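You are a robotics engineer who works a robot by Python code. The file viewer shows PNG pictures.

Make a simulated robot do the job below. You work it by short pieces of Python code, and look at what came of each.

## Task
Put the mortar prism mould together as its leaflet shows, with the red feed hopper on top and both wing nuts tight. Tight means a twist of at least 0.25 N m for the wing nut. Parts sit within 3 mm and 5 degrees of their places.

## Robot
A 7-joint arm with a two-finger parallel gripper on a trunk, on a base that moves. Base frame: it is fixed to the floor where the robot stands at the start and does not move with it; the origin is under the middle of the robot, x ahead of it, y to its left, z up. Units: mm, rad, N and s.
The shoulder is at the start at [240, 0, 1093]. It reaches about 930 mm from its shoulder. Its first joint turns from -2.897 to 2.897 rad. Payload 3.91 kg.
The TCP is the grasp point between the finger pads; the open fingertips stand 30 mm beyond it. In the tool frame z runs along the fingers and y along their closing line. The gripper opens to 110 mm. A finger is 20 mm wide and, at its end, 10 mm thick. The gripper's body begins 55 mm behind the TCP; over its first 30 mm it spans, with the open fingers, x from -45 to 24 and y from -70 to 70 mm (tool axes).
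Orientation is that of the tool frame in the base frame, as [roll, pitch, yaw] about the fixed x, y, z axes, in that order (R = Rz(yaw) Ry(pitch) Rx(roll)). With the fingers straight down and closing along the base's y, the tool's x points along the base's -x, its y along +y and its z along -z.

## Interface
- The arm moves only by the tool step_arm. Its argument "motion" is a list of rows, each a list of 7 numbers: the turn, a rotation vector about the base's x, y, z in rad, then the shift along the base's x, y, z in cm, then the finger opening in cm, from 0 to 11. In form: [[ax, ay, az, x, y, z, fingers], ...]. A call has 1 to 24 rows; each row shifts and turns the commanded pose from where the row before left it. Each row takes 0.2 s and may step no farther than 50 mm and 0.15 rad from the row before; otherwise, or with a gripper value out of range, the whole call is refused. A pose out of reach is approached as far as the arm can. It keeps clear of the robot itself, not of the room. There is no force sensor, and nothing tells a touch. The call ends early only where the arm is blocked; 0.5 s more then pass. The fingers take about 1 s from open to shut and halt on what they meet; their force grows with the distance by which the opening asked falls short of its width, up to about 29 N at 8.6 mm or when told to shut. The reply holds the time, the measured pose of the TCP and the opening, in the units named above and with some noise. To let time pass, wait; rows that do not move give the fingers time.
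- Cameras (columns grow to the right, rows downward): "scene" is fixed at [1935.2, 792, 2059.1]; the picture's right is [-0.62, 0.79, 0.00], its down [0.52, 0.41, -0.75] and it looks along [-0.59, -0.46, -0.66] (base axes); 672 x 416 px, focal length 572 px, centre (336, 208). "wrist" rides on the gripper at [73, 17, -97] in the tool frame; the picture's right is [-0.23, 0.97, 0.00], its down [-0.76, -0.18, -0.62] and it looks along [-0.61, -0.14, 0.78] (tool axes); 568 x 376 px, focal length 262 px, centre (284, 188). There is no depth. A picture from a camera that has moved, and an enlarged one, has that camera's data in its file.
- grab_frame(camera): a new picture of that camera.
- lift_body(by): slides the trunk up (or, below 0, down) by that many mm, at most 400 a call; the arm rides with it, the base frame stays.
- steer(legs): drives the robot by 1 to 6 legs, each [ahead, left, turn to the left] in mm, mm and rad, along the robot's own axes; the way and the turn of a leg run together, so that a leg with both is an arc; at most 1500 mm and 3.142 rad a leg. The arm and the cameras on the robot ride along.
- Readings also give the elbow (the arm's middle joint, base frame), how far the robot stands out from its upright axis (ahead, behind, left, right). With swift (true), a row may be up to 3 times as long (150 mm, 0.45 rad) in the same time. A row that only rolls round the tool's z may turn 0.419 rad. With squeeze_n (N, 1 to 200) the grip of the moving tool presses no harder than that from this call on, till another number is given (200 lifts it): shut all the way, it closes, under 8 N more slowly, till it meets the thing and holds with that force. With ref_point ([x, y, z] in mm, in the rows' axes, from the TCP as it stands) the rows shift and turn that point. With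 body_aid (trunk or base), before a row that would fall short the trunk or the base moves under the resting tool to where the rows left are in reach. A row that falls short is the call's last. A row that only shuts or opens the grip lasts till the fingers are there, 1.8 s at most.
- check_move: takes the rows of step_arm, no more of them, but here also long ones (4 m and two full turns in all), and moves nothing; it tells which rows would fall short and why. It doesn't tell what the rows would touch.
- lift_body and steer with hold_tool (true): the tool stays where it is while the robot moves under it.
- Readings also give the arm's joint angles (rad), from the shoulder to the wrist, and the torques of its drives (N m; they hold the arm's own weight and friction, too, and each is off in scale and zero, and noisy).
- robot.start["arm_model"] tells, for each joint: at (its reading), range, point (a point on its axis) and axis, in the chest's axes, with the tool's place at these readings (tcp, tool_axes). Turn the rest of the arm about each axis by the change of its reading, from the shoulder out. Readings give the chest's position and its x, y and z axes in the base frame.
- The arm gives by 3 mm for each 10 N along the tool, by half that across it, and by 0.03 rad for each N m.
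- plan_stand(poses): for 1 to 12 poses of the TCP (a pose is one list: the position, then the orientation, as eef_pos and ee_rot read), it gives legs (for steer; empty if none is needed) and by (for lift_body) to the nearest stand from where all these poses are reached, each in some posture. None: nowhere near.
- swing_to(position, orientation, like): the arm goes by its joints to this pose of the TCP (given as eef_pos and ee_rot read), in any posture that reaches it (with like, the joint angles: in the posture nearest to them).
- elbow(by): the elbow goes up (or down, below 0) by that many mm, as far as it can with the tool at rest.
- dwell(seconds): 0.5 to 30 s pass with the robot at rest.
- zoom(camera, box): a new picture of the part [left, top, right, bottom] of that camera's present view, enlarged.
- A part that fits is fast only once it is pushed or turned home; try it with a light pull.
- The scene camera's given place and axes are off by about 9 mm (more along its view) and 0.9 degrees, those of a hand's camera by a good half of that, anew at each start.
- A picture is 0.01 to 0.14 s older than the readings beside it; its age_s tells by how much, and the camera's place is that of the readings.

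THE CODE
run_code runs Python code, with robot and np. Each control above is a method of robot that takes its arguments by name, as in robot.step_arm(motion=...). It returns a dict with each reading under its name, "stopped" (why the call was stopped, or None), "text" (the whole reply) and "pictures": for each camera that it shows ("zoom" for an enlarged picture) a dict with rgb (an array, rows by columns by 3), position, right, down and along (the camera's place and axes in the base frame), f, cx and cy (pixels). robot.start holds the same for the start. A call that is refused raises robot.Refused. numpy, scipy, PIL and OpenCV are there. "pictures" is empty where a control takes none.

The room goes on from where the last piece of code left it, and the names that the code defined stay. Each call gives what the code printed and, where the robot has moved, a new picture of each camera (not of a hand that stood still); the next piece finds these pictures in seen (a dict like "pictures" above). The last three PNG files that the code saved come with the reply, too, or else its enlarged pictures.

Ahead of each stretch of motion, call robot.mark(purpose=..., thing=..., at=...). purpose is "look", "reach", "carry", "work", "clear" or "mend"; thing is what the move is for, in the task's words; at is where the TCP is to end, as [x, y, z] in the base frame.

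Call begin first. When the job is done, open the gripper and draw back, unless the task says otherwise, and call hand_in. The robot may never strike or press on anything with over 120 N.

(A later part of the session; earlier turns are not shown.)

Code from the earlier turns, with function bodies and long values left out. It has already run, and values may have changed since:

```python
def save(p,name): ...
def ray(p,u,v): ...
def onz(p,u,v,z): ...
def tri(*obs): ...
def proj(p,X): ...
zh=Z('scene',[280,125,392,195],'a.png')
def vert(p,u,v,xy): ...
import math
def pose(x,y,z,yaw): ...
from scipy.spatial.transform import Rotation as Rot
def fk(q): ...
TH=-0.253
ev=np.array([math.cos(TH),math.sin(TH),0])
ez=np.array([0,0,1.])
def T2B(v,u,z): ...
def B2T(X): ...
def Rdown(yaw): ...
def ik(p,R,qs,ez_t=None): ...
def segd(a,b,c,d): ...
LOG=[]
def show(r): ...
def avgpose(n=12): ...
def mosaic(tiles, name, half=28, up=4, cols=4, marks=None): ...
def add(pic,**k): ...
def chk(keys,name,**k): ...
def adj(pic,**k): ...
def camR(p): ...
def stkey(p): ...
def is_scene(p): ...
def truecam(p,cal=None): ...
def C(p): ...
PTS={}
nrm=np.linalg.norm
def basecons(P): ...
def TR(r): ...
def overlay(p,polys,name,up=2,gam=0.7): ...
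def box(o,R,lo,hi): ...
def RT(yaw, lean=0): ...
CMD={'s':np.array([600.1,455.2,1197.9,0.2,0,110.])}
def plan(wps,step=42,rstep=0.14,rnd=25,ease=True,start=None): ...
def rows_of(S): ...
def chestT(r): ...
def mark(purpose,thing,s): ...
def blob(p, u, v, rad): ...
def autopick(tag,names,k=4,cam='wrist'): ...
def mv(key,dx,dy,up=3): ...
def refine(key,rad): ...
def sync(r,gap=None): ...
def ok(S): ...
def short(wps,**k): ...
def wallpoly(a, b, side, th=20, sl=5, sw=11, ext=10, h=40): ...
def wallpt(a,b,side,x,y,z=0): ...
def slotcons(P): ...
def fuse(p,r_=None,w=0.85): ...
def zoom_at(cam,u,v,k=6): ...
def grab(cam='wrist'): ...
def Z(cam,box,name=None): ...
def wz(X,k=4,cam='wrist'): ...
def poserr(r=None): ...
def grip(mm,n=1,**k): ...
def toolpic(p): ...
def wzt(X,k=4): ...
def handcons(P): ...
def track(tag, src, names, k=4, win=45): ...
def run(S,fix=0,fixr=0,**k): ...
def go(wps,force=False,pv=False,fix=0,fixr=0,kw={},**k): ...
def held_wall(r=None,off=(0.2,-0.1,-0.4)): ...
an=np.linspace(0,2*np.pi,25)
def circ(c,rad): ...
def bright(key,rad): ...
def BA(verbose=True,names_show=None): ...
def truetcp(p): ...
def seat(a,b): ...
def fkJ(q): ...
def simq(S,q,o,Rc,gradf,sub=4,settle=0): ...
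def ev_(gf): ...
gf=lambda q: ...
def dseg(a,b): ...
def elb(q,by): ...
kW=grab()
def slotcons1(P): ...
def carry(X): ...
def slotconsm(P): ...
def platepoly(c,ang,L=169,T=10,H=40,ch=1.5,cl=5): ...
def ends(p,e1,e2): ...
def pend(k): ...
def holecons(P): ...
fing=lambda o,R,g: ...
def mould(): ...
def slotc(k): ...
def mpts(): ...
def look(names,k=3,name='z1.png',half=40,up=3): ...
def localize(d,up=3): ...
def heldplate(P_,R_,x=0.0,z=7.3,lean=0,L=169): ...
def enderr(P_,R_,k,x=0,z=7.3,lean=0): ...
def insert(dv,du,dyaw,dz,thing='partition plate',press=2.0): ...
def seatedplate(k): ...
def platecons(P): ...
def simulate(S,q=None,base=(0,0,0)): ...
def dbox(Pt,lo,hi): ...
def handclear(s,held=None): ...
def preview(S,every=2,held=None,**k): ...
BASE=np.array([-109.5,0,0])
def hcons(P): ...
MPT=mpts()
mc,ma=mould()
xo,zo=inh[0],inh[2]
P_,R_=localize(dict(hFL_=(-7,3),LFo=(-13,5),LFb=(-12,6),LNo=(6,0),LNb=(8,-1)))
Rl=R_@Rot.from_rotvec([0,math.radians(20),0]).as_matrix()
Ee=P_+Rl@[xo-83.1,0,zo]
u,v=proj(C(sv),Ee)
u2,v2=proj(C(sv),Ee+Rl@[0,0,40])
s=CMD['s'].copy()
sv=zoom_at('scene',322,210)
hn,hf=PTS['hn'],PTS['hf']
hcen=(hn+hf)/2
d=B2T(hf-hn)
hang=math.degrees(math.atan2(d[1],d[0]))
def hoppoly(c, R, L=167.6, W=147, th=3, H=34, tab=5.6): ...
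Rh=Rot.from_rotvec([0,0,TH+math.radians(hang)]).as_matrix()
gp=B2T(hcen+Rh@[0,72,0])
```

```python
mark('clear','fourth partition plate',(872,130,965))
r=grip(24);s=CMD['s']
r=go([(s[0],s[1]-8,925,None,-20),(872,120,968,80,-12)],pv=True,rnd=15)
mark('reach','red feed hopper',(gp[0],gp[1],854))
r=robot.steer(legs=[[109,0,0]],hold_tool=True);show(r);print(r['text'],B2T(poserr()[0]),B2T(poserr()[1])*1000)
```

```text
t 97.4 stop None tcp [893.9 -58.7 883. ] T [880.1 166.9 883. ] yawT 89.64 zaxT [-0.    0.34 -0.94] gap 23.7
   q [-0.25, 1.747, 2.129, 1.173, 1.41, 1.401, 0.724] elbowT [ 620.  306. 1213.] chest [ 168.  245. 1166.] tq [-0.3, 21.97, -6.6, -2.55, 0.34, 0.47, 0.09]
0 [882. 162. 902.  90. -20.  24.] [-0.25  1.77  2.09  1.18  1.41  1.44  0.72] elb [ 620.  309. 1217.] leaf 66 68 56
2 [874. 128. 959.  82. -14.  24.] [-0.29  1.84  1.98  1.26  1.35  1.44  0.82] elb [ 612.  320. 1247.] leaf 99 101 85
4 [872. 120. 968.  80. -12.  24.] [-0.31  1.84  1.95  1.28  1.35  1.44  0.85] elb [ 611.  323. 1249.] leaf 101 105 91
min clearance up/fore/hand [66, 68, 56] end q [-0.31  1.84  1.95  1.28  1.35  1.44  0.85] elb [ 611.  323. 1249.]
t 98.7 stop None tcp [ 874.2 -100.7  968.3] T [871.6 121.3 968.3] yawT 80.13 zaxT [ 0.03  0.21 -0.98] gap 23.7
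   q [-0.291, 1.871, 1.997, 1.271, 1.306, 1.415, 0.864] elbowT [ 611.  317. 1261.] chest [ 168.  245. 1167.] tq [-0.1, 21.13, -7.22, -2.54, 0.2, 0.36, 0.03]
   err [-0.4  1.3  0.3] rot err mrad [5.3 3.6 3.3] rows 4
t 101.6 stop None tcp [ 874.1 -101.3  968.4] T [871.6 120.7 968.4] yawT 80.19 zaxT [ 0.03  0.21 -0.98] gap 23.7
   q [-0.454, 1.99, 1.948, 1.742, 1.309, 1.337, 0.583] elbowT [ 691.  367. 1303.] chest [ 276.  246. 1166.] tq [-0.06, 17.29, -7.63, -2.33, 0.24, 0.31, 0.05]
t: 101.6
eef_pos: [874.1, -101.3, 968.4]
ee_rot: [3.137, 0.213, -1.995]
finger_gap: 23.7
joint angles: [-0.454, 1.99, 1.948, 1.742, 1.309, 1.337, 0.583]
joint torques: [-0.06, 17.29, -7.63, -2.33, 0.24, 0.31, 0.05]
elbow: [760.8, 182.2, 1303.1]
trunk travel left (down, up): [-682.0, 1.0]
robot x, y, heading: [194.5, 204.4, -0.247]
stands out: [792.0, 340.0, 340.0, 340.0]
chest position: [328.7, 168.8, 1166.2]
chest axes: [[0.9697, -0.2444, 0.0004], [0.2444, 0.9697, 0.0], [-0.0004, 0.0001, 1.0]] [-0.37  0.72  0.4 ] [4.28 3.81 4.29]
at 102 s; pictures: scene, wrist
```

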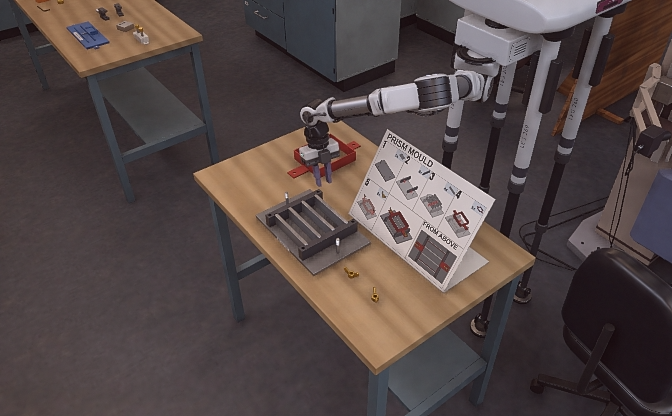

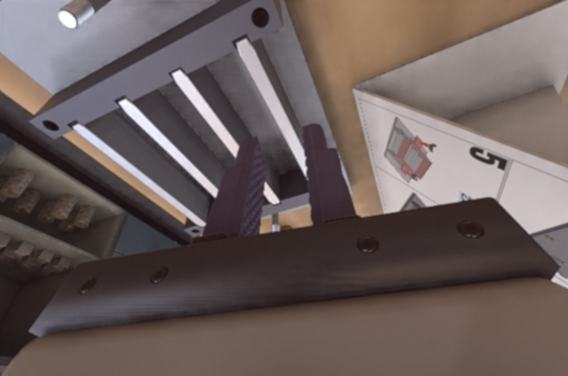

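```python
BASE=np.array([-1.,0,0])
r=go([(790,10,965,35,-4,24),(gp[0],gp[1]-1,930,hang,0,24),(gp[0],gp[1]-1,898)],rnd=20,pv=True)
preview(plan([(gp[0],gp[1]-1,854)],step=20),0)
hw=grab();overlay(hw,hoppoly(hcen,Rh),'z2.png')
for k in('hNL','hFL','hNR','hFR'): MPT[k]=PTS[k]
look(['hNL','hNR','hFR'],half=50)
```

```text
0 [864. 110. 968.  76. -11.  24.] [-0.47  1.94  1.88  1.77  1.37  1.37  0.61] elb [ 694.  374. 1284.] leaf 128 145 90
2 [836.  72. 967.  60.  -9.  24.] [-0.47  1.87  1.79  1.85  1.44  1.4   0.75] elb [ 701.  374. 1262.] leaf 108 128 97
4 [809.  35. 966.  45.  -6.  24.] [-0.43  1.83  1.75  1.9   1.46  1.38  0.91] elb [ 708.  362. 1251.] leaf 99 119 107
6 [776.   4. 960.  30.  -3.  24.] [-0.38  1.8   1.73  1.95  1.46  1.37  1.08] elb [ 715.  348. 1242.] leaf 91 107 120
8 [736. -14. 944.  14.  -2.  24.] [-0.35  1.77  1.74  2.02  1.49  1.34  1.24] elb [ 721.  337. 1229.] leaf 81 89 128
10 [703. -30. 914.   2.  -0.  24.] [-0.29  1.72  1.79  2.06  1.54  1.31  1.37] elb [ 728.  319. 1210.] leaf 66 64 145
12 [701. -30. 898.   1.   0.  24.] [-0.28  1.7   1.82  2.06  1.57  1.29  1.37] elb [ 729.  316. 1202.] leaf 58 55 146
min clearance up/fore/hand [58, 55, 90] end q [-0.28  1.7   1.82  2.06  1.57  1.29  1.37] elb [ 729.  316. 1202.]
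t 104.5 stop None tcp [ 672.2 -203.3  899.3] T [701.7 -28.6 899.3] yawT 0.94 zaxT [ 0.01  0.01 -1.  ] gap 23.7
   q [-0.274, 1.724, 1.841, 2.063, 1.567, 1.269, 1.365] elbowT [ 731.  313. 1210.] chest [ 276.  246. 1167.] tq [-0.73, 15.47, -8.7, 0.37, 0.08, 0.04, 0.02]
   err [0.4 1.9 1.3] rot err mrad [ 9.7 -8.8 -0. ] rows 12
min clearance up/fore/hand [45, 37, 146] end q [-0.25  1.66  1.92  2.03  1.64  1.22  1.36] elb [ 732.  307. 1185.]
at 104 s; pictures: scene, wrist, z2.png, z1.png
```

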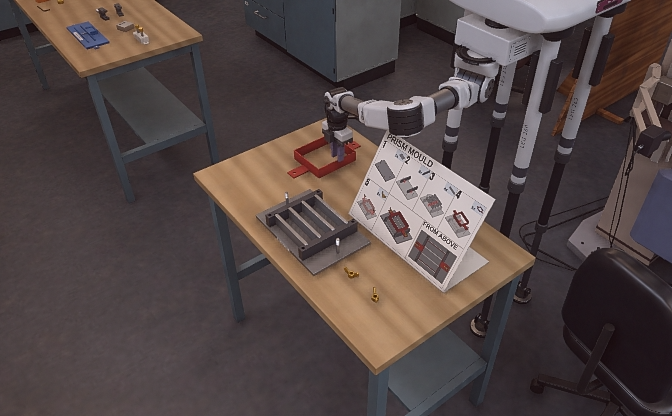

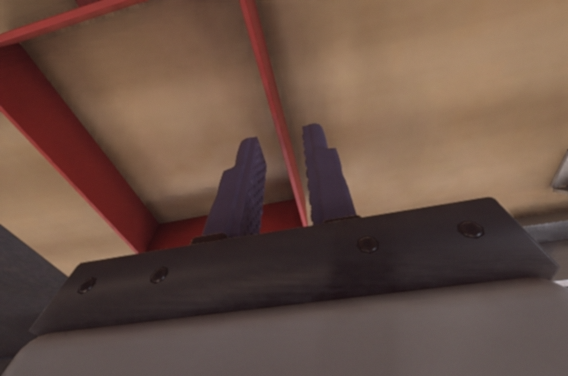

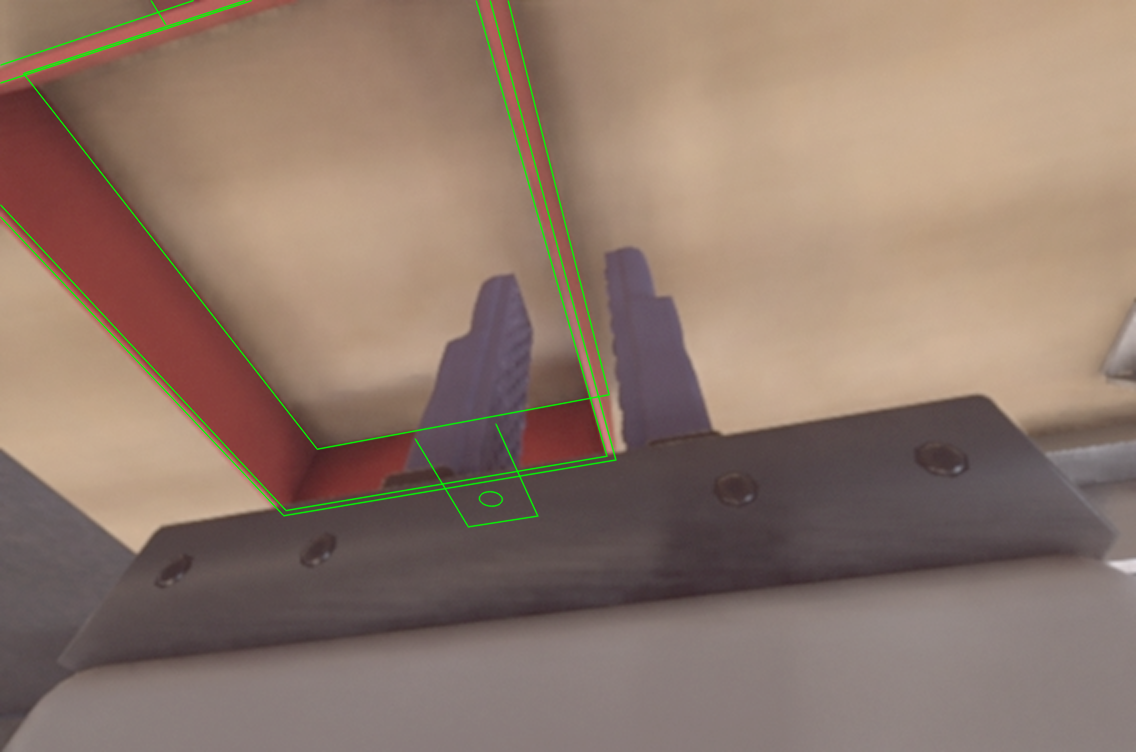

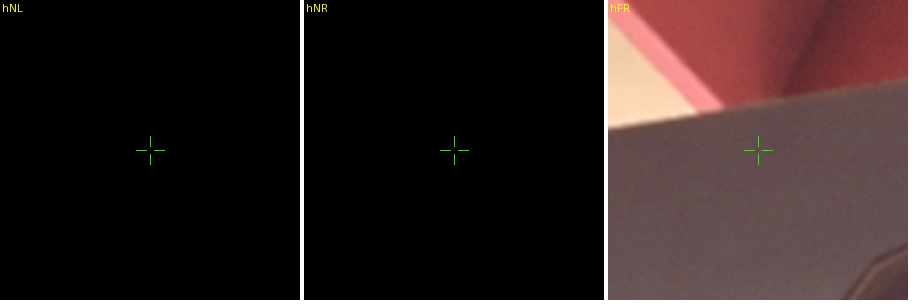

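```python
r=go([(gp[0]-.3,gp[1]-1.5,854.5,hang,0,18)],step=18,fixr=.4)
r=grip(0);GH=TR(r)
g0=grab();sg0=zoom_at('scene',330,155);overlay(sg0,hoppoly(hcen,Rh),'z1.png')
mark('carry','red feed hopper',(886,174,909))
r=go([(gp[0]-.3,gp[1]-1.5,905)],step=20)
P_,R_=TR(r);Rrel=R_@GH[1].T
g1=grab();sg1=zoom_at('scene',330,148);overlay(sg1,hoppoly(P_+Rrel@(hcen-GH[0]),Rrel@Rh),'z2.png');overlay(g1,hoppoly(P_+Rrel@(hcen-GH[0]),Rrel@Rh),'z3.png')
```

```text
t 105.6 stop None tcp [ 672.1 -203.6  854.8] T [701.7 -28.9 854.8] yawT 0.88 zaxT [ 0.01  0.   -1.  ] gap 18.8
   q [-0.253, 1.663, 1.925, 2.033, 1.653, 1.216, 1.353] elbowT [ 734.  306. 1188.] chest [ 276.  246. 1167.] tq [-0.72, 15.79, -8.67, 1.27, 0.18, 0.06, 0.0]
   err [0.7 2.1 0.3] rot err mrad [ 2.7 -6.  -1.1] rows 4
t 106.4 stop None tcp [ 672.1 -204.   855. ] T [701.8 -29.3 855. ] yawT 0.88 zaxT [ 0.01  0.   -1.  ] gap 3.0
   q [-0.253, 1.663, 1.925, 2.033, 1.653, 1.215, 1.353] elbowT [ 734.  306. 1188.] chest [ 277.  246. 1167.] tq [-1.12, 15.02, -8.14, 1.1, 0.1, 0.33, 0.06]
t 107.7 stop None tcp [ 672.4 -202.1  903.5] T [701.6 -27.4 903.5] yawT 0.94 zaxT [-0.    0.02 -1.  ] gap 3.0
   q [-0.272, 1.735, 1.834, 2.058, 1.541, 1.281, 1.374] elbowT [ 728.  310. 1217.] chest [ 277.  246. 1167.] tq [0.02, 16.72, -11.39, -0.08, 0.27, -0.35, 0.05]
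   err [ 0.6  3.6 -1.5] rot err mrad [19.6  1.3 -0.1] rows 4
at 108 s; pictures: scene, wrist, z1.png, z2.png, z3.png
```

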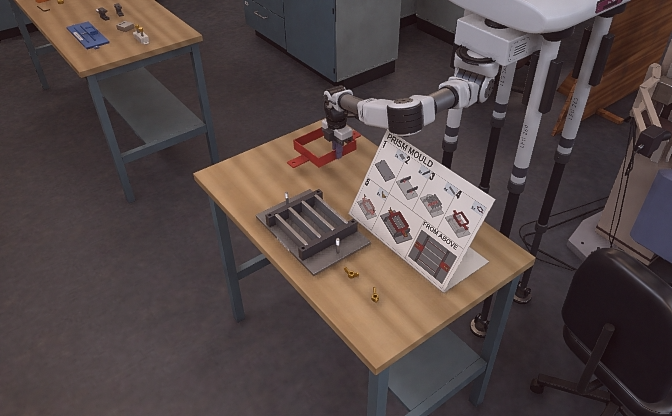

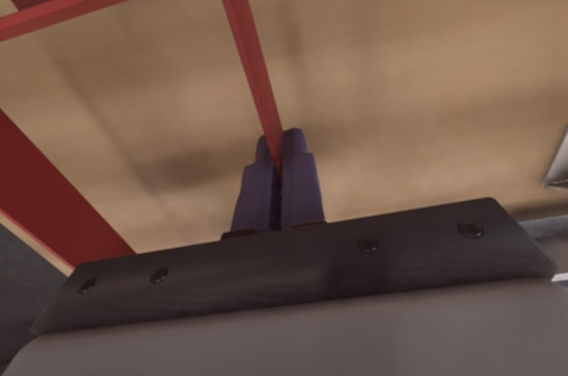

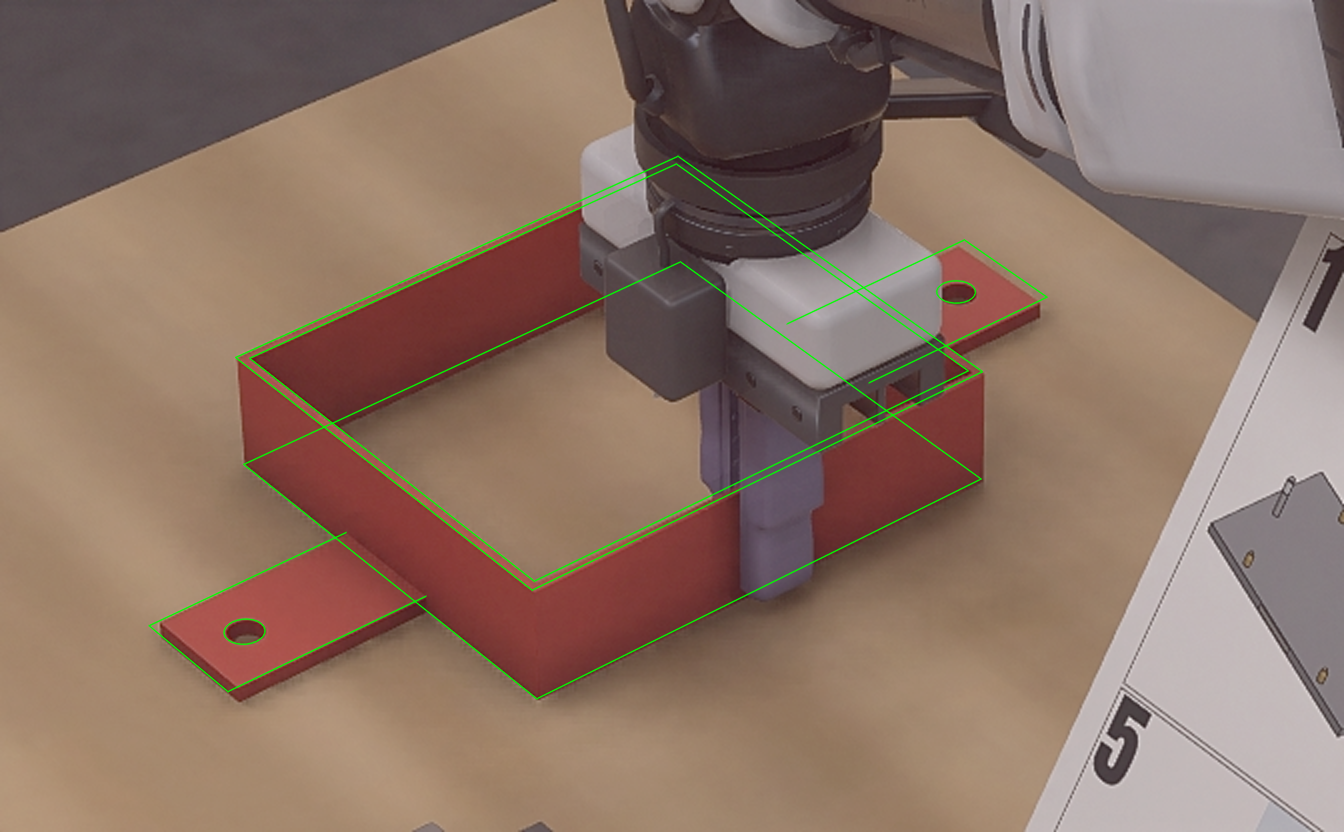

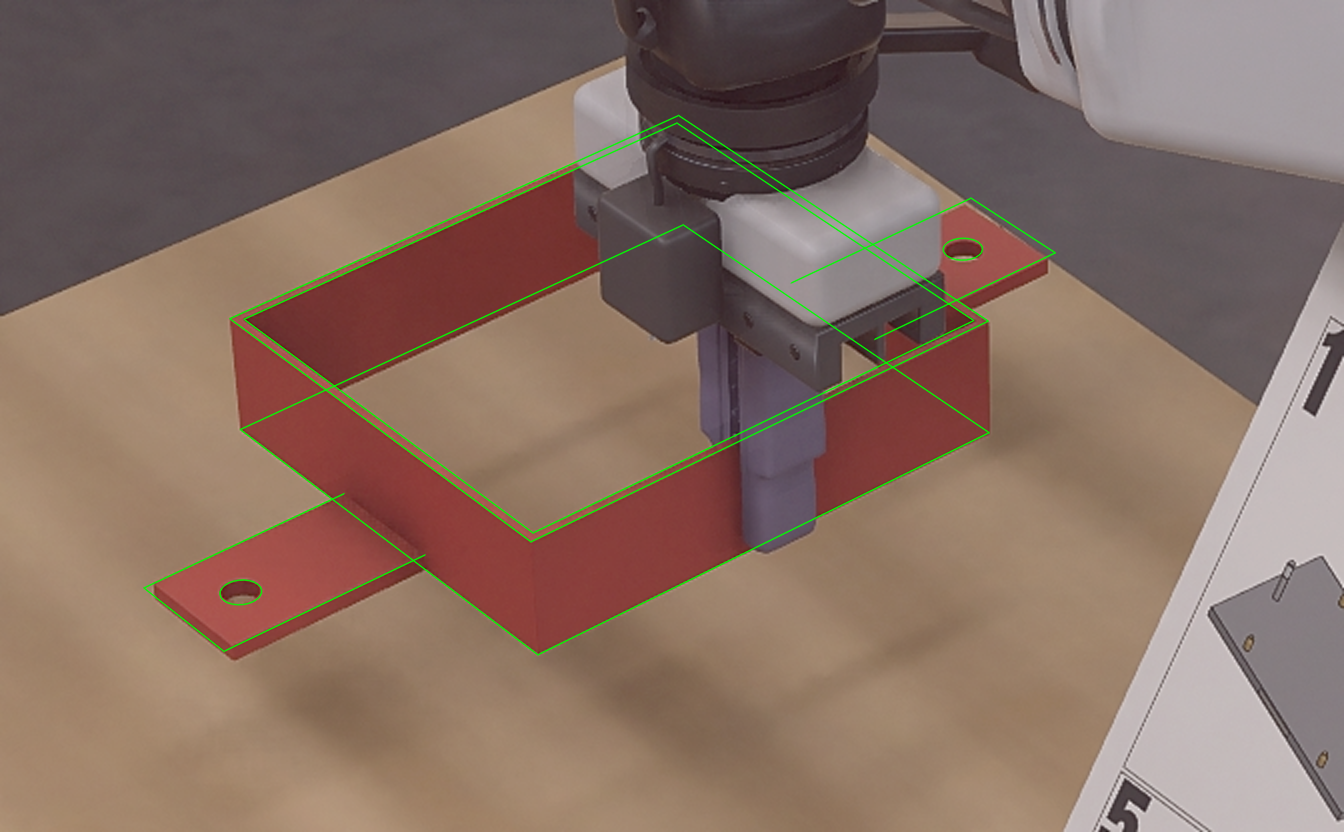

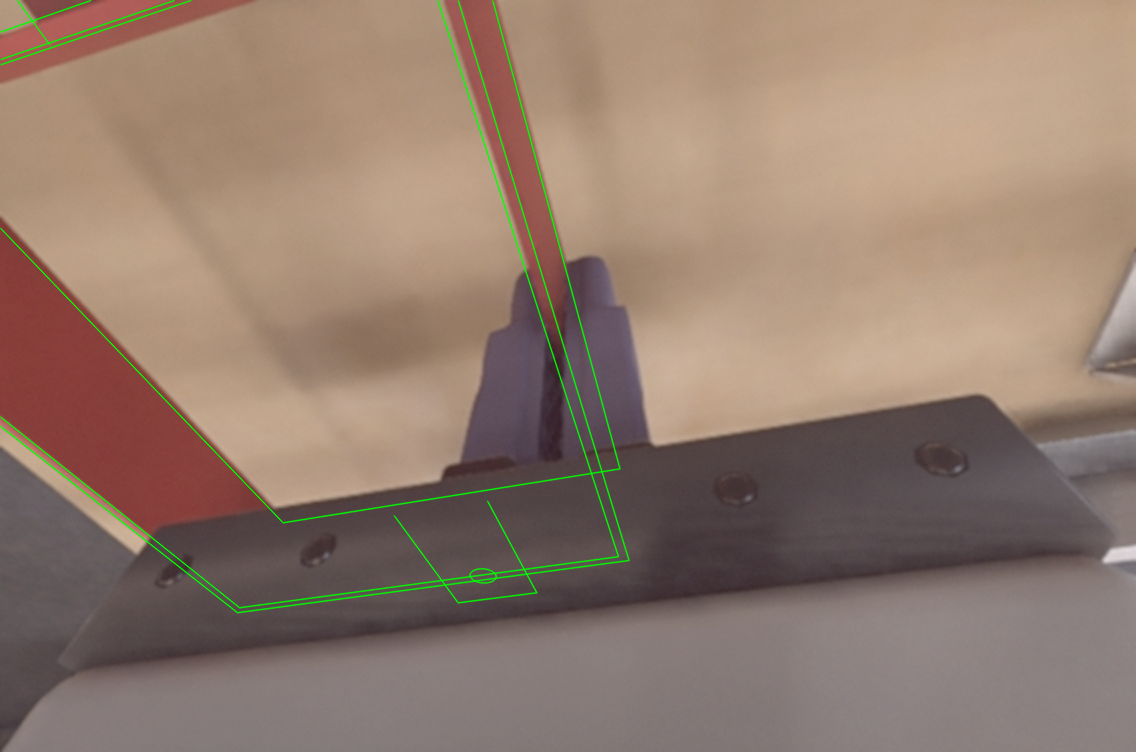

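```python
hin=(GH[1].T@(hcen-GH[0]),GH[1].T@Rh);print(hin[0])
sc_=(PTS['sL']+PTS['sR'])/2;d=B2T(PTS['sL']-PTS['sR']);sang=math.degrees(math.atan2(d[1],d[0]));print(B2T(sc_),sang)
yw=sang+(0.88-hang)
tp=B2T(sc_+(5.6+4)*ez-RT(yw)@hin[0]);print(tp,yw)
WP=[(gp[0]+10,gp[1]-3,950),(820,-15,958,45),(886,85,958,85),(tp[0]+.5,tp[1]-1.5,950,yw),(tp[0]+.5,tp[1]-1.5,tp[2]+1.5)]
S=plan(WP,rnd=20,rstep=.12);preview(S,0,held=([-155,-148,-7],[155,2,38]));print(ok(S))
TILT=RT(hang).T@(-0.014*ev)   # extra commanded tilt, in tool axes
rows=np.array(rows_of(S));rows[0,:3]+=-0.007*ev;rows[1,:3]+=-0.007*ev
r=robot.step_arm(motion=rows.tolist());CMD['s']=S[-1].copy();show(r);print(B2T(poserr()[0]),B2T(poserr()[1])*1000)
def heldhop(P_,R_): return P_+R_@hin[0],R_@hin[1]
studs=[circ(PTS[k],4) for k in('sL','sR')]
sv=zoom_at('scene',312,212);overlay(sv,hoppoly(*heldhop(*TR(r)))+studs,'z3.png')
look(['hNR_','Rao','Rbo','RNo','hFR_','RFo','LNo','hNL_'])
```

```text
[  0.58 -72.23  29.05]
[958.06 173.63 890.07] 89.68594553004688
[885.83 174.69 928.72] 89.62223256679795
min clearance up/fore/hand [79, 77, 78] end q [-0.68  1.81  1.85  1.75  1.38  1.26  0.58] elb [ 671.  444. 1240.]
every row is in reach
t 112.2 stop None tcp [902.1 -52.  930.4] T [886.4 175.5 930.4] yawT 89.47 zaxT [ 0.01  0.   -1.  ] gap 3.0
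   q [-0.688, 1.801, 1.848, 1.758, 1.393, 1.257, 0.574] elbowT [ 670.  446. 1239.] chest [ 277.  246. 1167.] tq [-0.95, 21.45, -12.15, -1.21, 0.61, -0.18, 0.02]
[0.07 2.27 0.18] [ 2.94 -7.62 -2.62]
at 112 s; pictures: scene, wrist, z3.png, z1.png
```

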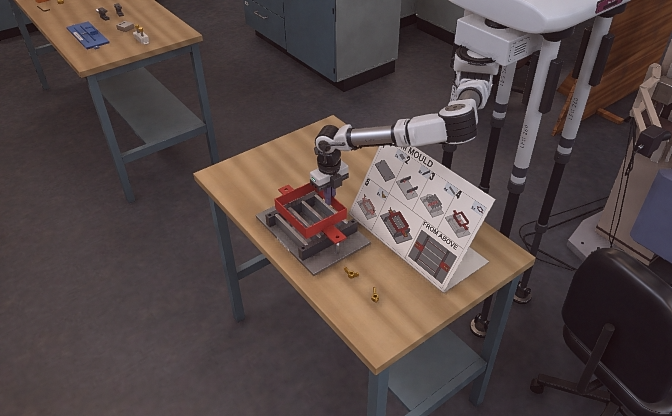

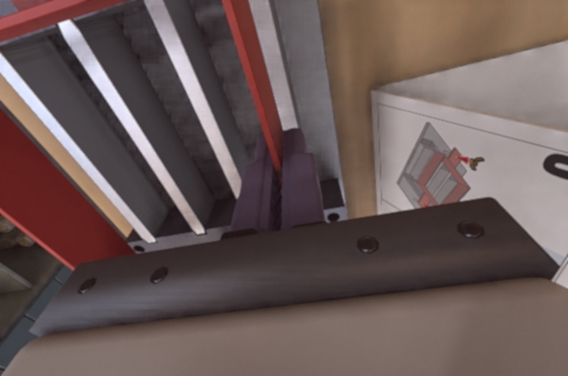

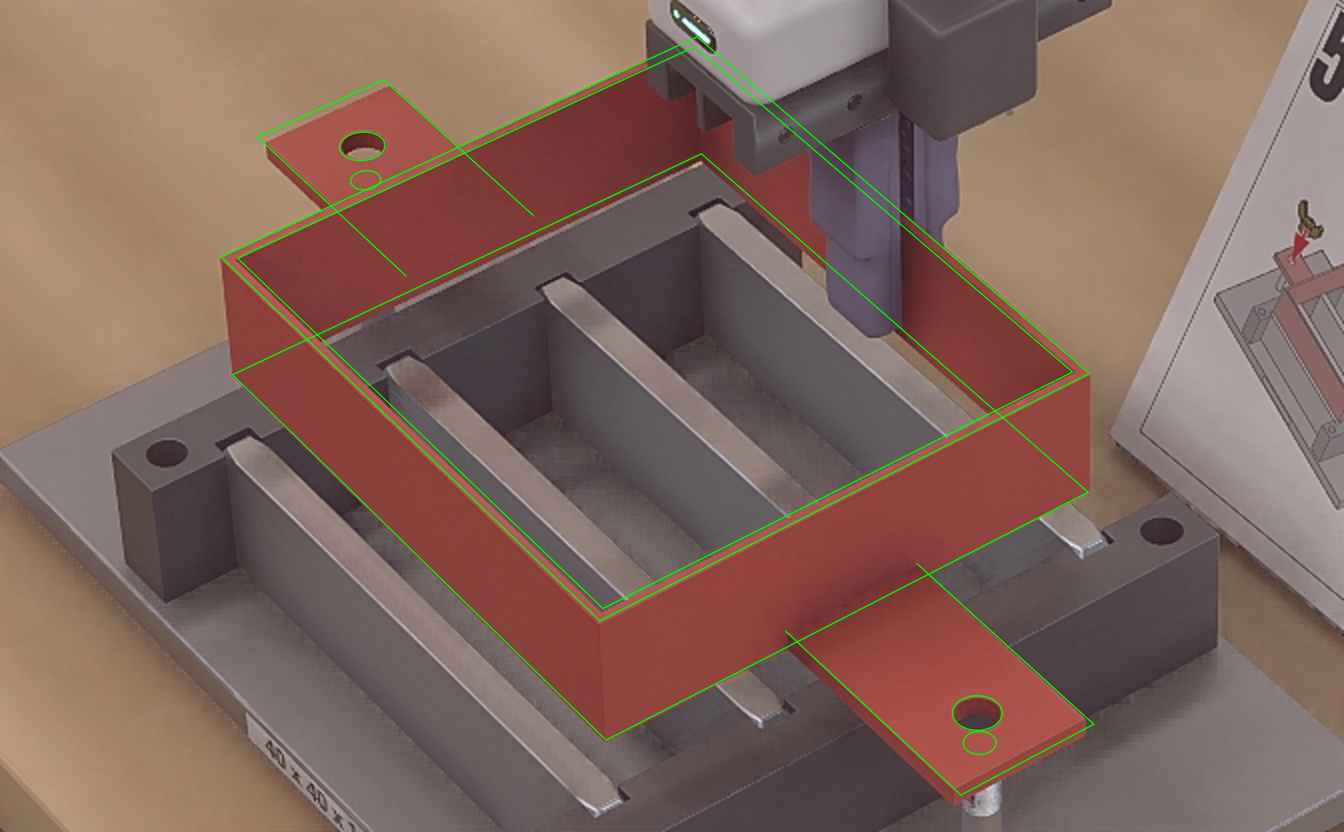

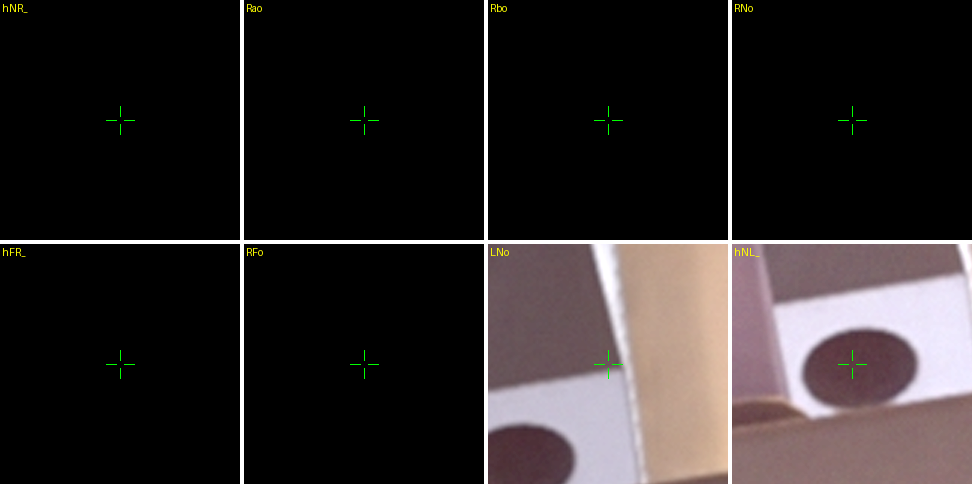

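```python
look(['hNL_','hFL_','LNo','LFo'])
hp=[]
c_,Rr=heldhop(*TR(LOG[-1]))
for sg in (1,-1):
    X=c_+Rr@[sg*135,0,0];p=wz(X,6,'scene');uv=proj(C(p),X);hp.append((str(sg),p,*uv))
mosaic(hp,'z2.png',half=20,up=6)
```

```text
at 112 s; pictures: z1.png, z2.png
```

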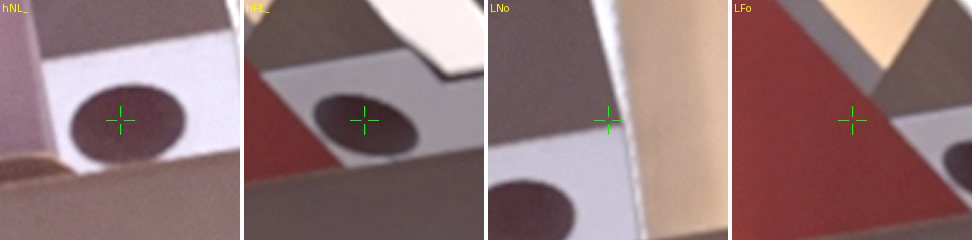

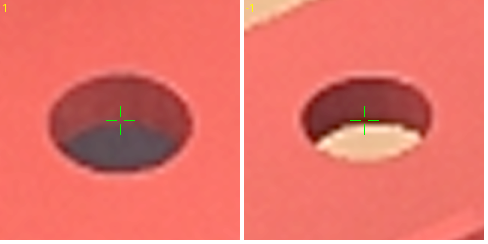

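```python
P_,R_=localize(dict(hNL_=(8,4),hFL_=(2,5),LNo=(14,4)))
c_,Rr=heldhop(P_,R_);E=[]
for (lab,p,u,v),d,sg in zip(hp,((1,3),(3,-2)),(1,-1)):
    X=c_+Rr@[sg*135,0,0];Xs=onz(C(p),u+d[0]/6,v+d[1]/6,X[2]);st=min((PTS['sL'],PTS['sR']),key=lambda s:nrm(s-X))
    print(B2T(st),'model',B2T(X-st),'scene',B2T(Xs-st));E.append((B2T(X-st)+B2T(Xs-st))/2)
print(E,B2T(Rr[:,2]))
```

```text
res [ 0.4 -0.   0.4 -0.2 -1.1 -0.1  0.9 -0.2 -1.  -0.2  0.1 -0.1]
true tcp [887.29 175.55 929.75] off [ 0.96  2.36 -0.47] rot [ 1.98 -7.52 -2.4 ]
[958.8  308.5  890.09] model [ 2.01  0.87 10.62] scene [ 0.81  0.47 10.62]
[957.32  38.77 890.05] model [ 1.34  0.61 11.72] scene [-0.27 -0.09 11.72]
[array([ 1.41,  0.67, 10.62]), array([ 0.53,  0.26, 11.72])] [-0.01  0.    1.  ]
at 112 s; pictures: none, as the robot has not moved
```

```python
s=CMD['s'].copy();mark('work','red feed hopper',(s[0]-.9,s[1]-.6,s[2]-21))
r=go([(s[0]-.9,s[1]-.6,s[2]-3.5,s[3]+.15),(s[0]-.9,s[1]-.6,s[2]-14)],step=4,rnd=0,ease=False)
if poserr()[0][2]<2.0 and abs(B2T(poserr()[1])[1])<0.02:
    S=plan([(s[0]-.9,s[1]-.6,s[2]-22)],step=3,ease=False);rows=np.array(rows_of(S));tv=-(RT(s[3])@TILT)
    rows[-2,:3]+=tv/2;rows[-1,:3]+=tv/2
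    r=robot.step_arm(motion=rows.tolist());CMD['s']=S[-1].copy();show(r);print(B2T(poserr()[0]),B2T(poserr()[1])*1000)
Rs=Rot.from_rotvec([0,0,TH+math.radians(sang)]).as_matrix();cs=sc_.copy();cs[2]=mc[2]+5.6
sv=zoom_at('scene',312,215);overlay(sv,hoppoly(cs,Rs),'z3.png')
```

```text
t 113.3 stop None tcp [901.4 -53.1 922.6] T [886.  174.2 922.6] yawT 90.16 zaxT [ 0.04  0.   -1.  ] gap 3.0
   q [-0.689, 1.796, 1.868, 1.777, 1.435, 1.227, 0.538] elbowT [ 672.  450. 1237.] chest [ 277.  247. 1166.] tq [0.1, 16.44, -8.43, -0.18, -0.11, -0.42, 0.04]
   err [0.6 1.6 6.4] rot err mrad [  2.  -35.6   6.7] rows 4
at 113 s; pictures: scene, wrist, z3.png
```

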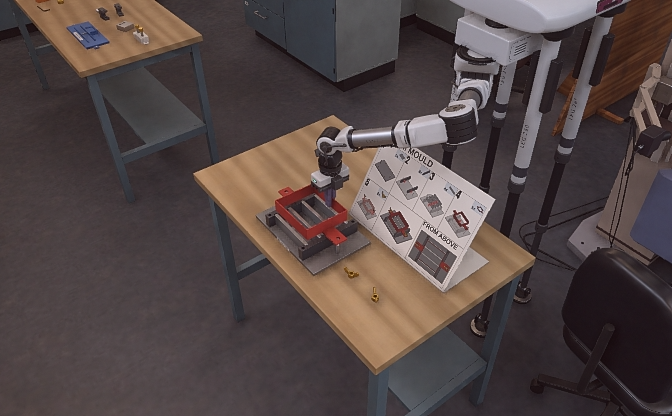

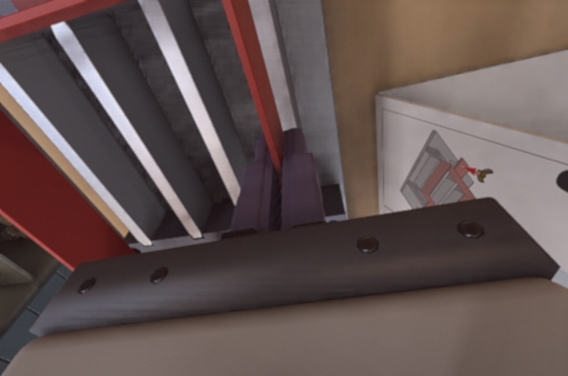

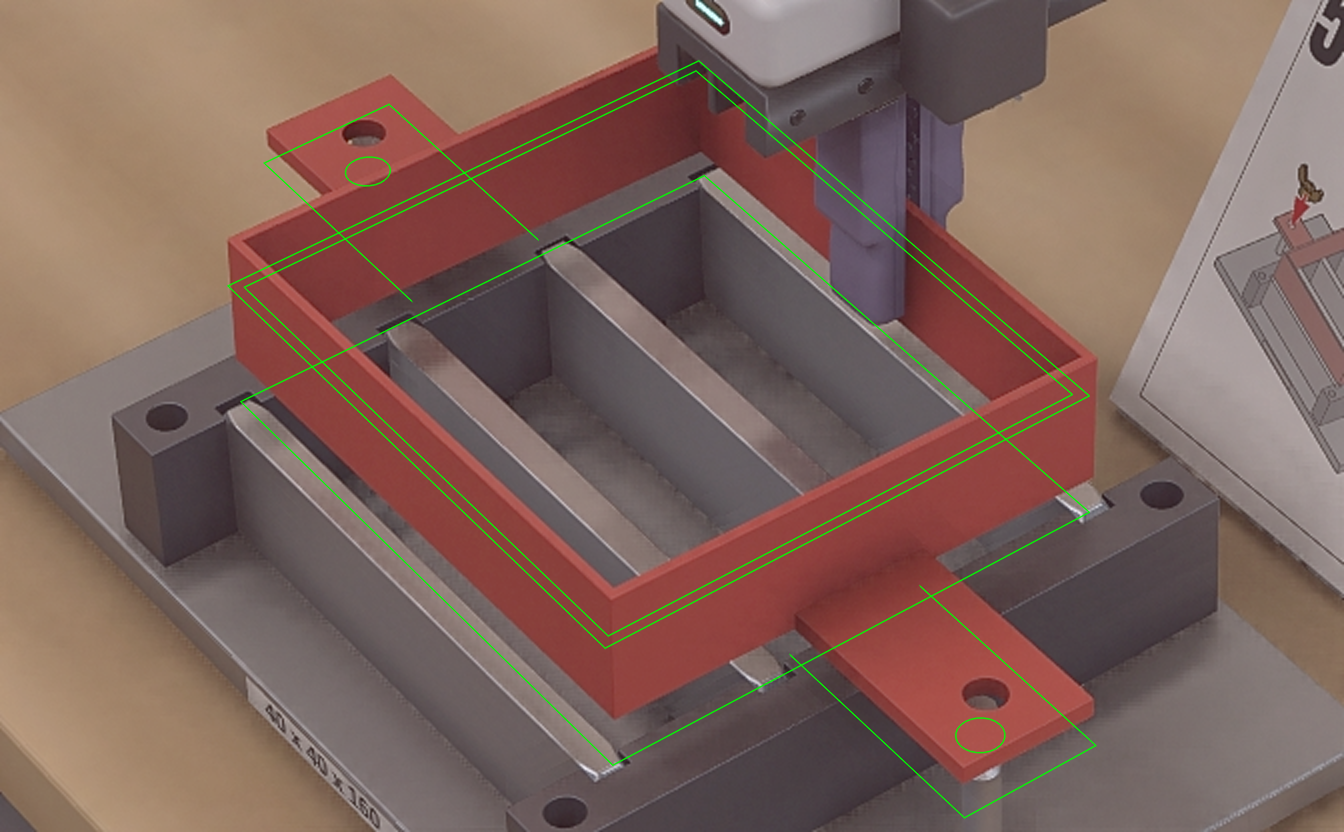

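```python
hp=[];
for k in ('sL','sR'):
    X=PTS[k]+5.6*ez;p=wz(X,6,'scene');uv=proj(C(p),X);hp.append((k,p,*uv))
mosaic(hp,'z2.png',half=30,up=7)
look(['hNL_','hFL_','LNo','Lgo'])
print(PTS['sL'],PTS['sR'],hin[0])
```

```text
[1005.5    58.68  890.09] [ 936.55 -202.09  890.05] [  0.58 -72.23  29.05]
at 113 s; pictures: z2.png, z1.png
```

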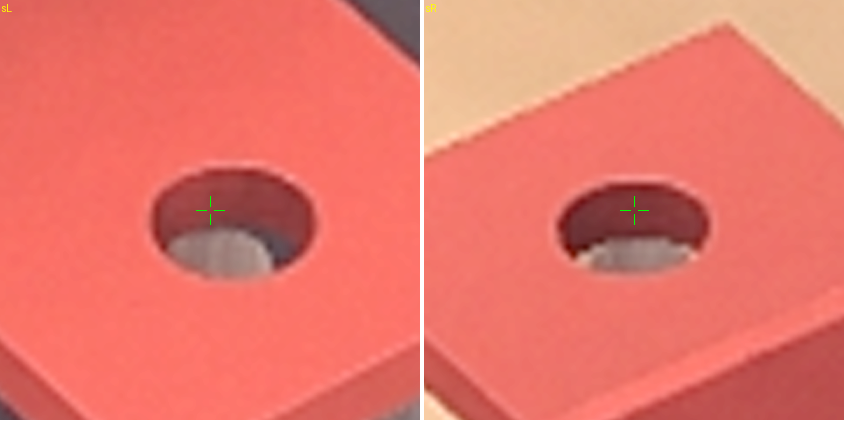

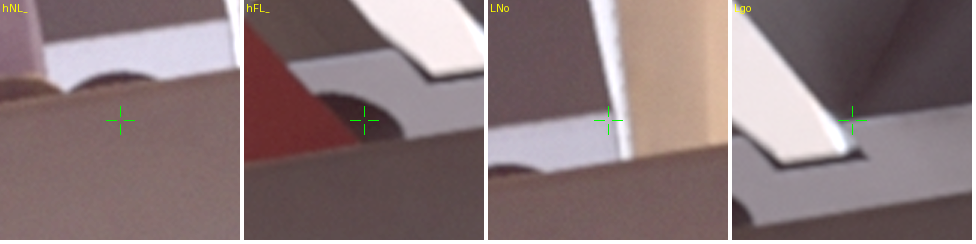

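```python
P_,R_=localize(dict(hFL_=(-11,2),LNo=(5,-10),Lgo=(-6,0)))
c_,Rr=heldhop(P_,R_)
for (lab,p,u,v),d,sg in zip(hp,((23,12),(-1,18)),(1,-1)):
    X=c_+Rr@[sg*135,0,0];st=PTS[lab]
    print(lab,'model',B2T(X-st),[B2T(onz(C(p),u+d[0]/7,v+d[1]/7,st[2]+z)-st) for z in (6,5,4)])
g2_=grab();overlay(g2_,hoppoly(c_,Rr)+wallpoly(PTS['hNL_'],PTS['hFL_'],-1)[:3]+sum([seatedplate(k) for k in (1,2,3,4)],[]),'z1.png')
zz=Z('wrist',[0,0,180,120]);overlay(zz,hoppoly(c_,Rr),'z2.png')
overlay(zoom_at('scene',312,215),hoppoly(c_,Rr),'z3.png')
```

```text
res [ 1.  -0.8 -0.6  1.3 -0.3 -0.5  0.7  1.2 -0.9  0.2  0.8 -0.3]
true tcp [886.16 175.52 921.75] off [0.73 2.93 5.53] rot [  2.1  -34.61   6.46]
sL model [0.1  1.68 4.6 ] [array([-0.28,  2.24,  6.  ]), array([-0.9 ,  1.43,  5.  ]), array([-1.51,  0.62,  4.  ])]
sR model [2.49 1.41 5.69] [array([1.49, 2.15, 6.  ]), array([0.88, 1.1 , 5.  ]), array([0.26, 0.06, 4.  ])]
at 113 s; pictures: z1.png, z2.png, z3.png
```

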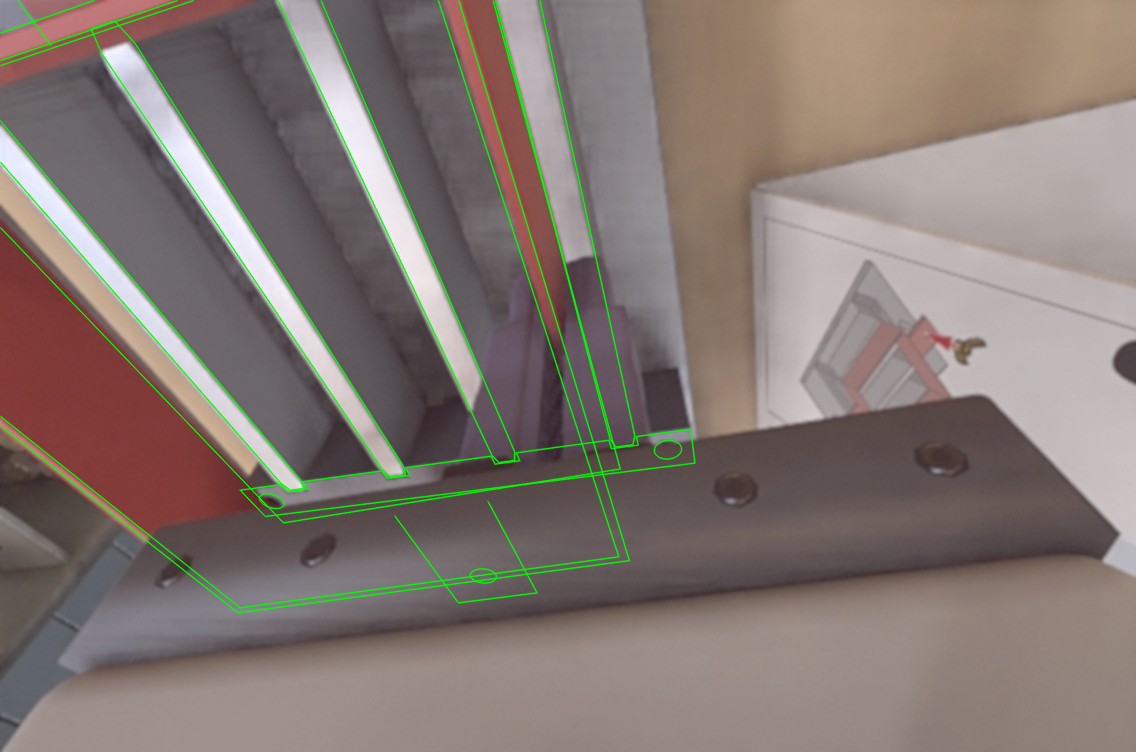

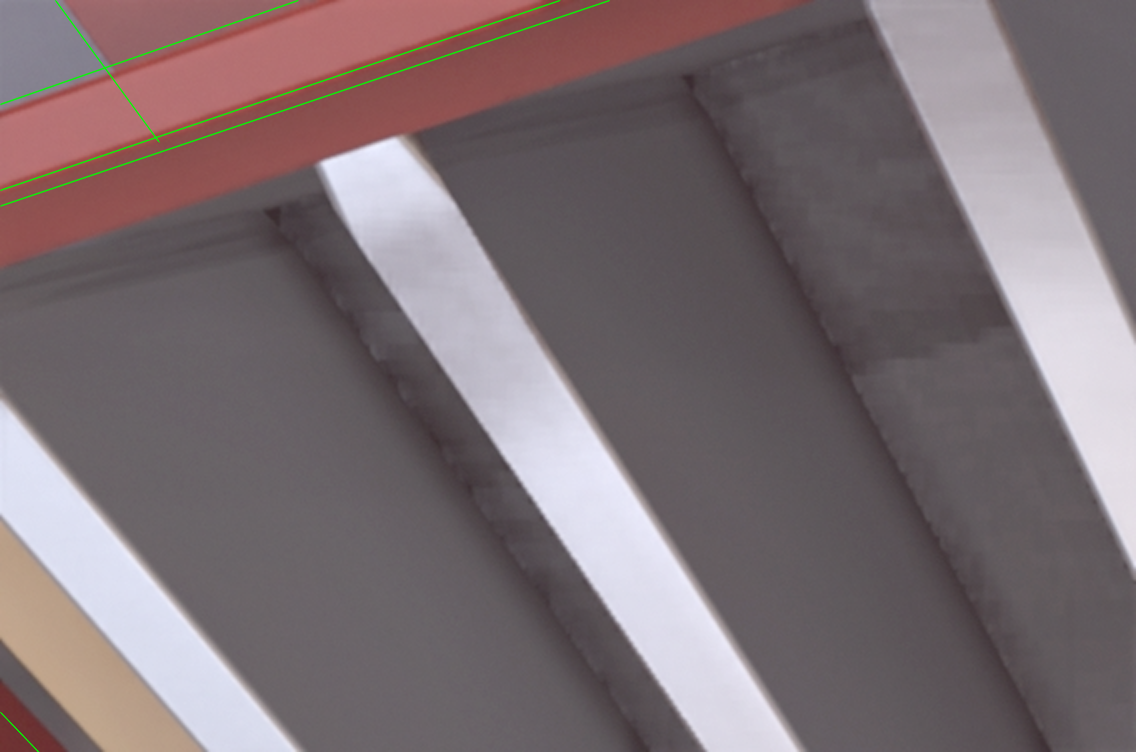

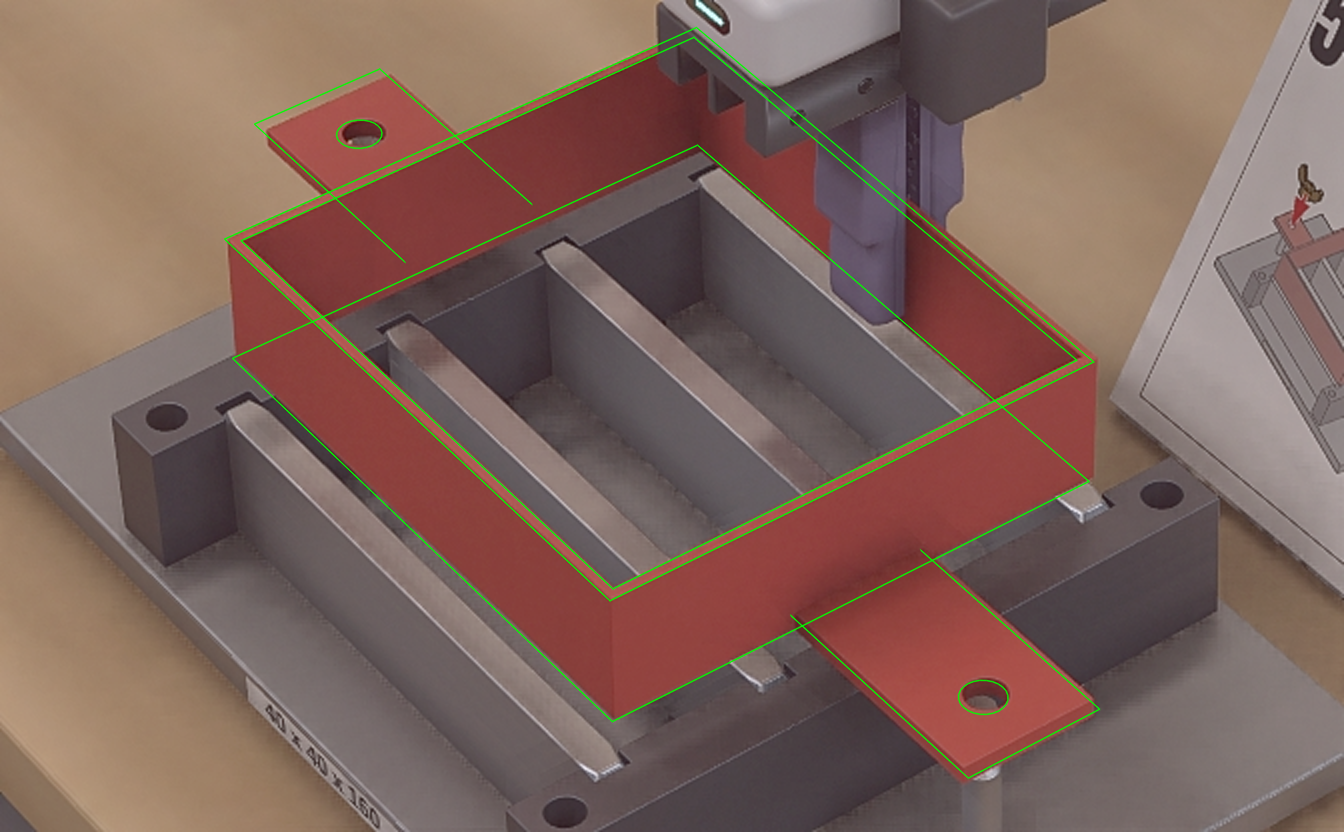

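```python
s=CMD['s'].copy();mark('mend','red feed hopper',(s[0],s[1]-1.2,926.5))
r=go([(s[0]+.2,s[1]-1.2,926.3)],step=5,ease=False)
def holes(z=7):
    global hp;hp=[]
    for k in ('sL','sR'):
        X=PTS[k]+z*ez;p=wz(X,6,'scene');uv=proj(C(p),X);hp.append((k,p,*uv))
    mosaic(hp,'z2.png',half=30,up=7)
holes();look(['hNL_','hFL_','LNo','Lgo'])
```

```text
t 114.4 stop None tcp [901.2 -52.9 928.1] T [885.8 174.4 928.1] yawT 89.93 zaxT [ 0.01 -0.   -1.  ] gap 3.0
   q [-0.686, 1.798, 1.854, 1.761, 1.4, 1.25, 0.562] elbowT [ 671.  449. 1236.] chest [ 278.  247. 1167.] tq [-0.51, 21.26, -12.29, -1.32, 0.7, -0.21, 0.0]
   err [0.1 3.  1.8] rot err mrad [ -4.  -11.6   2.8] rows 3
at 114 s; pictures: scene, wrist, z2.png, z1.png
```

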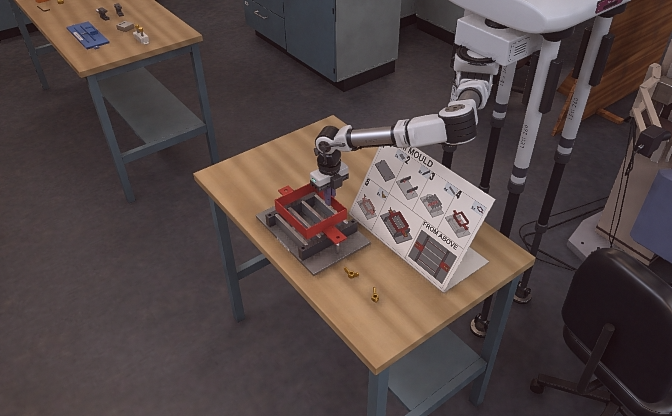

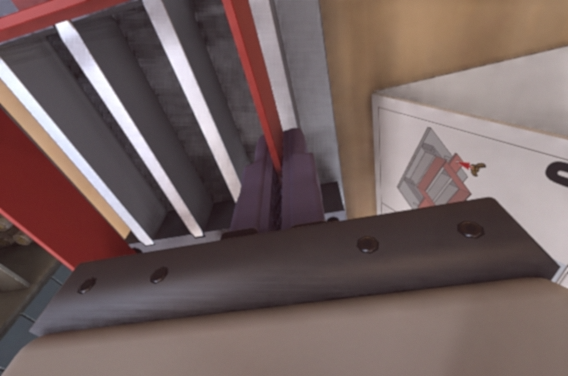

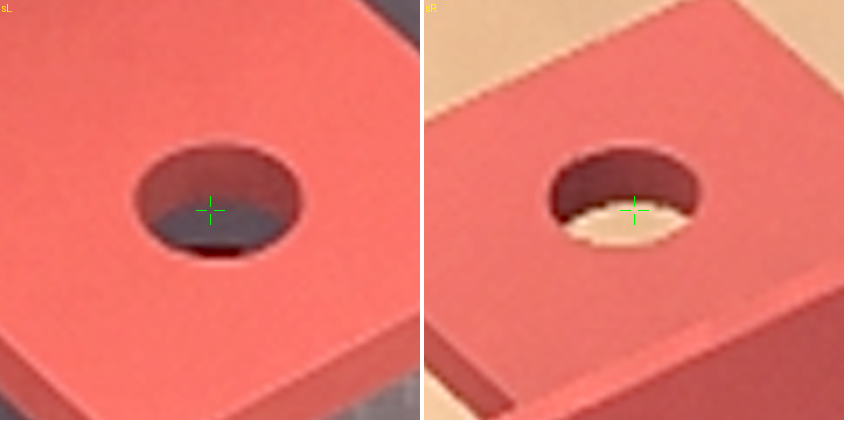

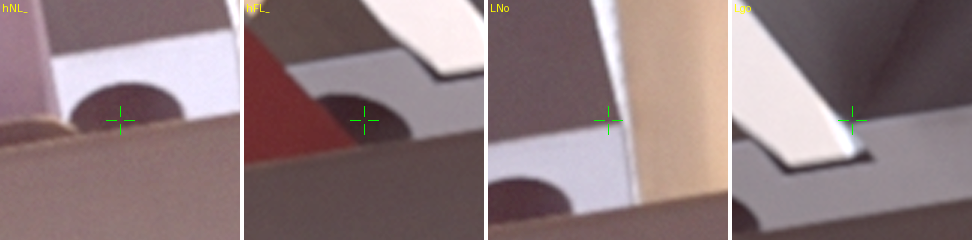

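```python
P_,R_=localize(dict(hNL_=(6,2),hFL_=(-4,4),LNo=(13,3),Lgo=(0,2)))
c_,Rr=heldhop(P_,R_)
for (lab,p,u,v),d,sg in zip(hp,((8,-10),(-10,-14)),(1,-1)):
    X=c_+Rr@[sg*135,0,0];st=PTS[lab]
    print(lab,'model',B2T(X-st),[B2T(onz(C(p),u+d[0]/7,v+d[1]/7,st[2]+z)-st) for z in (10,9,8,7)])
```

```text
res [ 0.5  0.1  0.8 -0.2 -1.3 -0.3 -0.1  0.2  0.9  0.3 -1.2 -0.2  0.1  0.1]
true tcp [886.76 174.8  927.21] off [1.13 3.41 0.91] rot [ -4.06 -11.16   3.02]
sL model [0.51 0.53 7.53] [array([ 0.81,  2.01, 10.  ]), array([0.2 , 1.19, 9.  ]), array([-0.42,  0.38,  8.  ]), array([-1.03, -0.44,  7.  ])]
sR model [ 1.99  0.27 10.27] [array([ 1.52,  1.3 , 10.  ]), array([0.9 , 0.25, 9.  ]), array([ 0.29, -0.81,  8.  ]), array([-0.33, -1.86,  7.  ])]
at 114 s; pictures: none, as the robot has not moved
```

```python
s=CMD['s'].copy();mark('work','red feed hopper',(s[0]-.4,s[1]-.9,909))
r=go([(s[0]-.4,s[1]-.9,s[2]-1.2,s[3]-.3),(s[0]-.4,s[1]-.9,s[2]-8)],step=1.7,rnd=0,ease=False)
holes(3);look(['hNL_','hFL_','LNo','Lgo'])
```

```text
t 115.9 stop None tcp [900.6 -54.2 919.7] T [885.5 173.  919.7] yawT 89.93 zaxT [ 0.01 -0.   -1.  ] gap 3.0
   q [-0.682, 1.787, 1.866, 1.761, 1.414, 1.239, 0.553] elbowT [ 671.  441. 1238.] chest [ 278.  247. 1167.] tq [-0.5, 20.67, -12.07, -1.52, 0.62, -0.27, 0.04]
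   err [0.3 2.5 1.4] rot err mrad [ -4.1 -12.6   8. ] rows 5
at 116 s; pictures: scene, wrist, z2.png, z1.png
```

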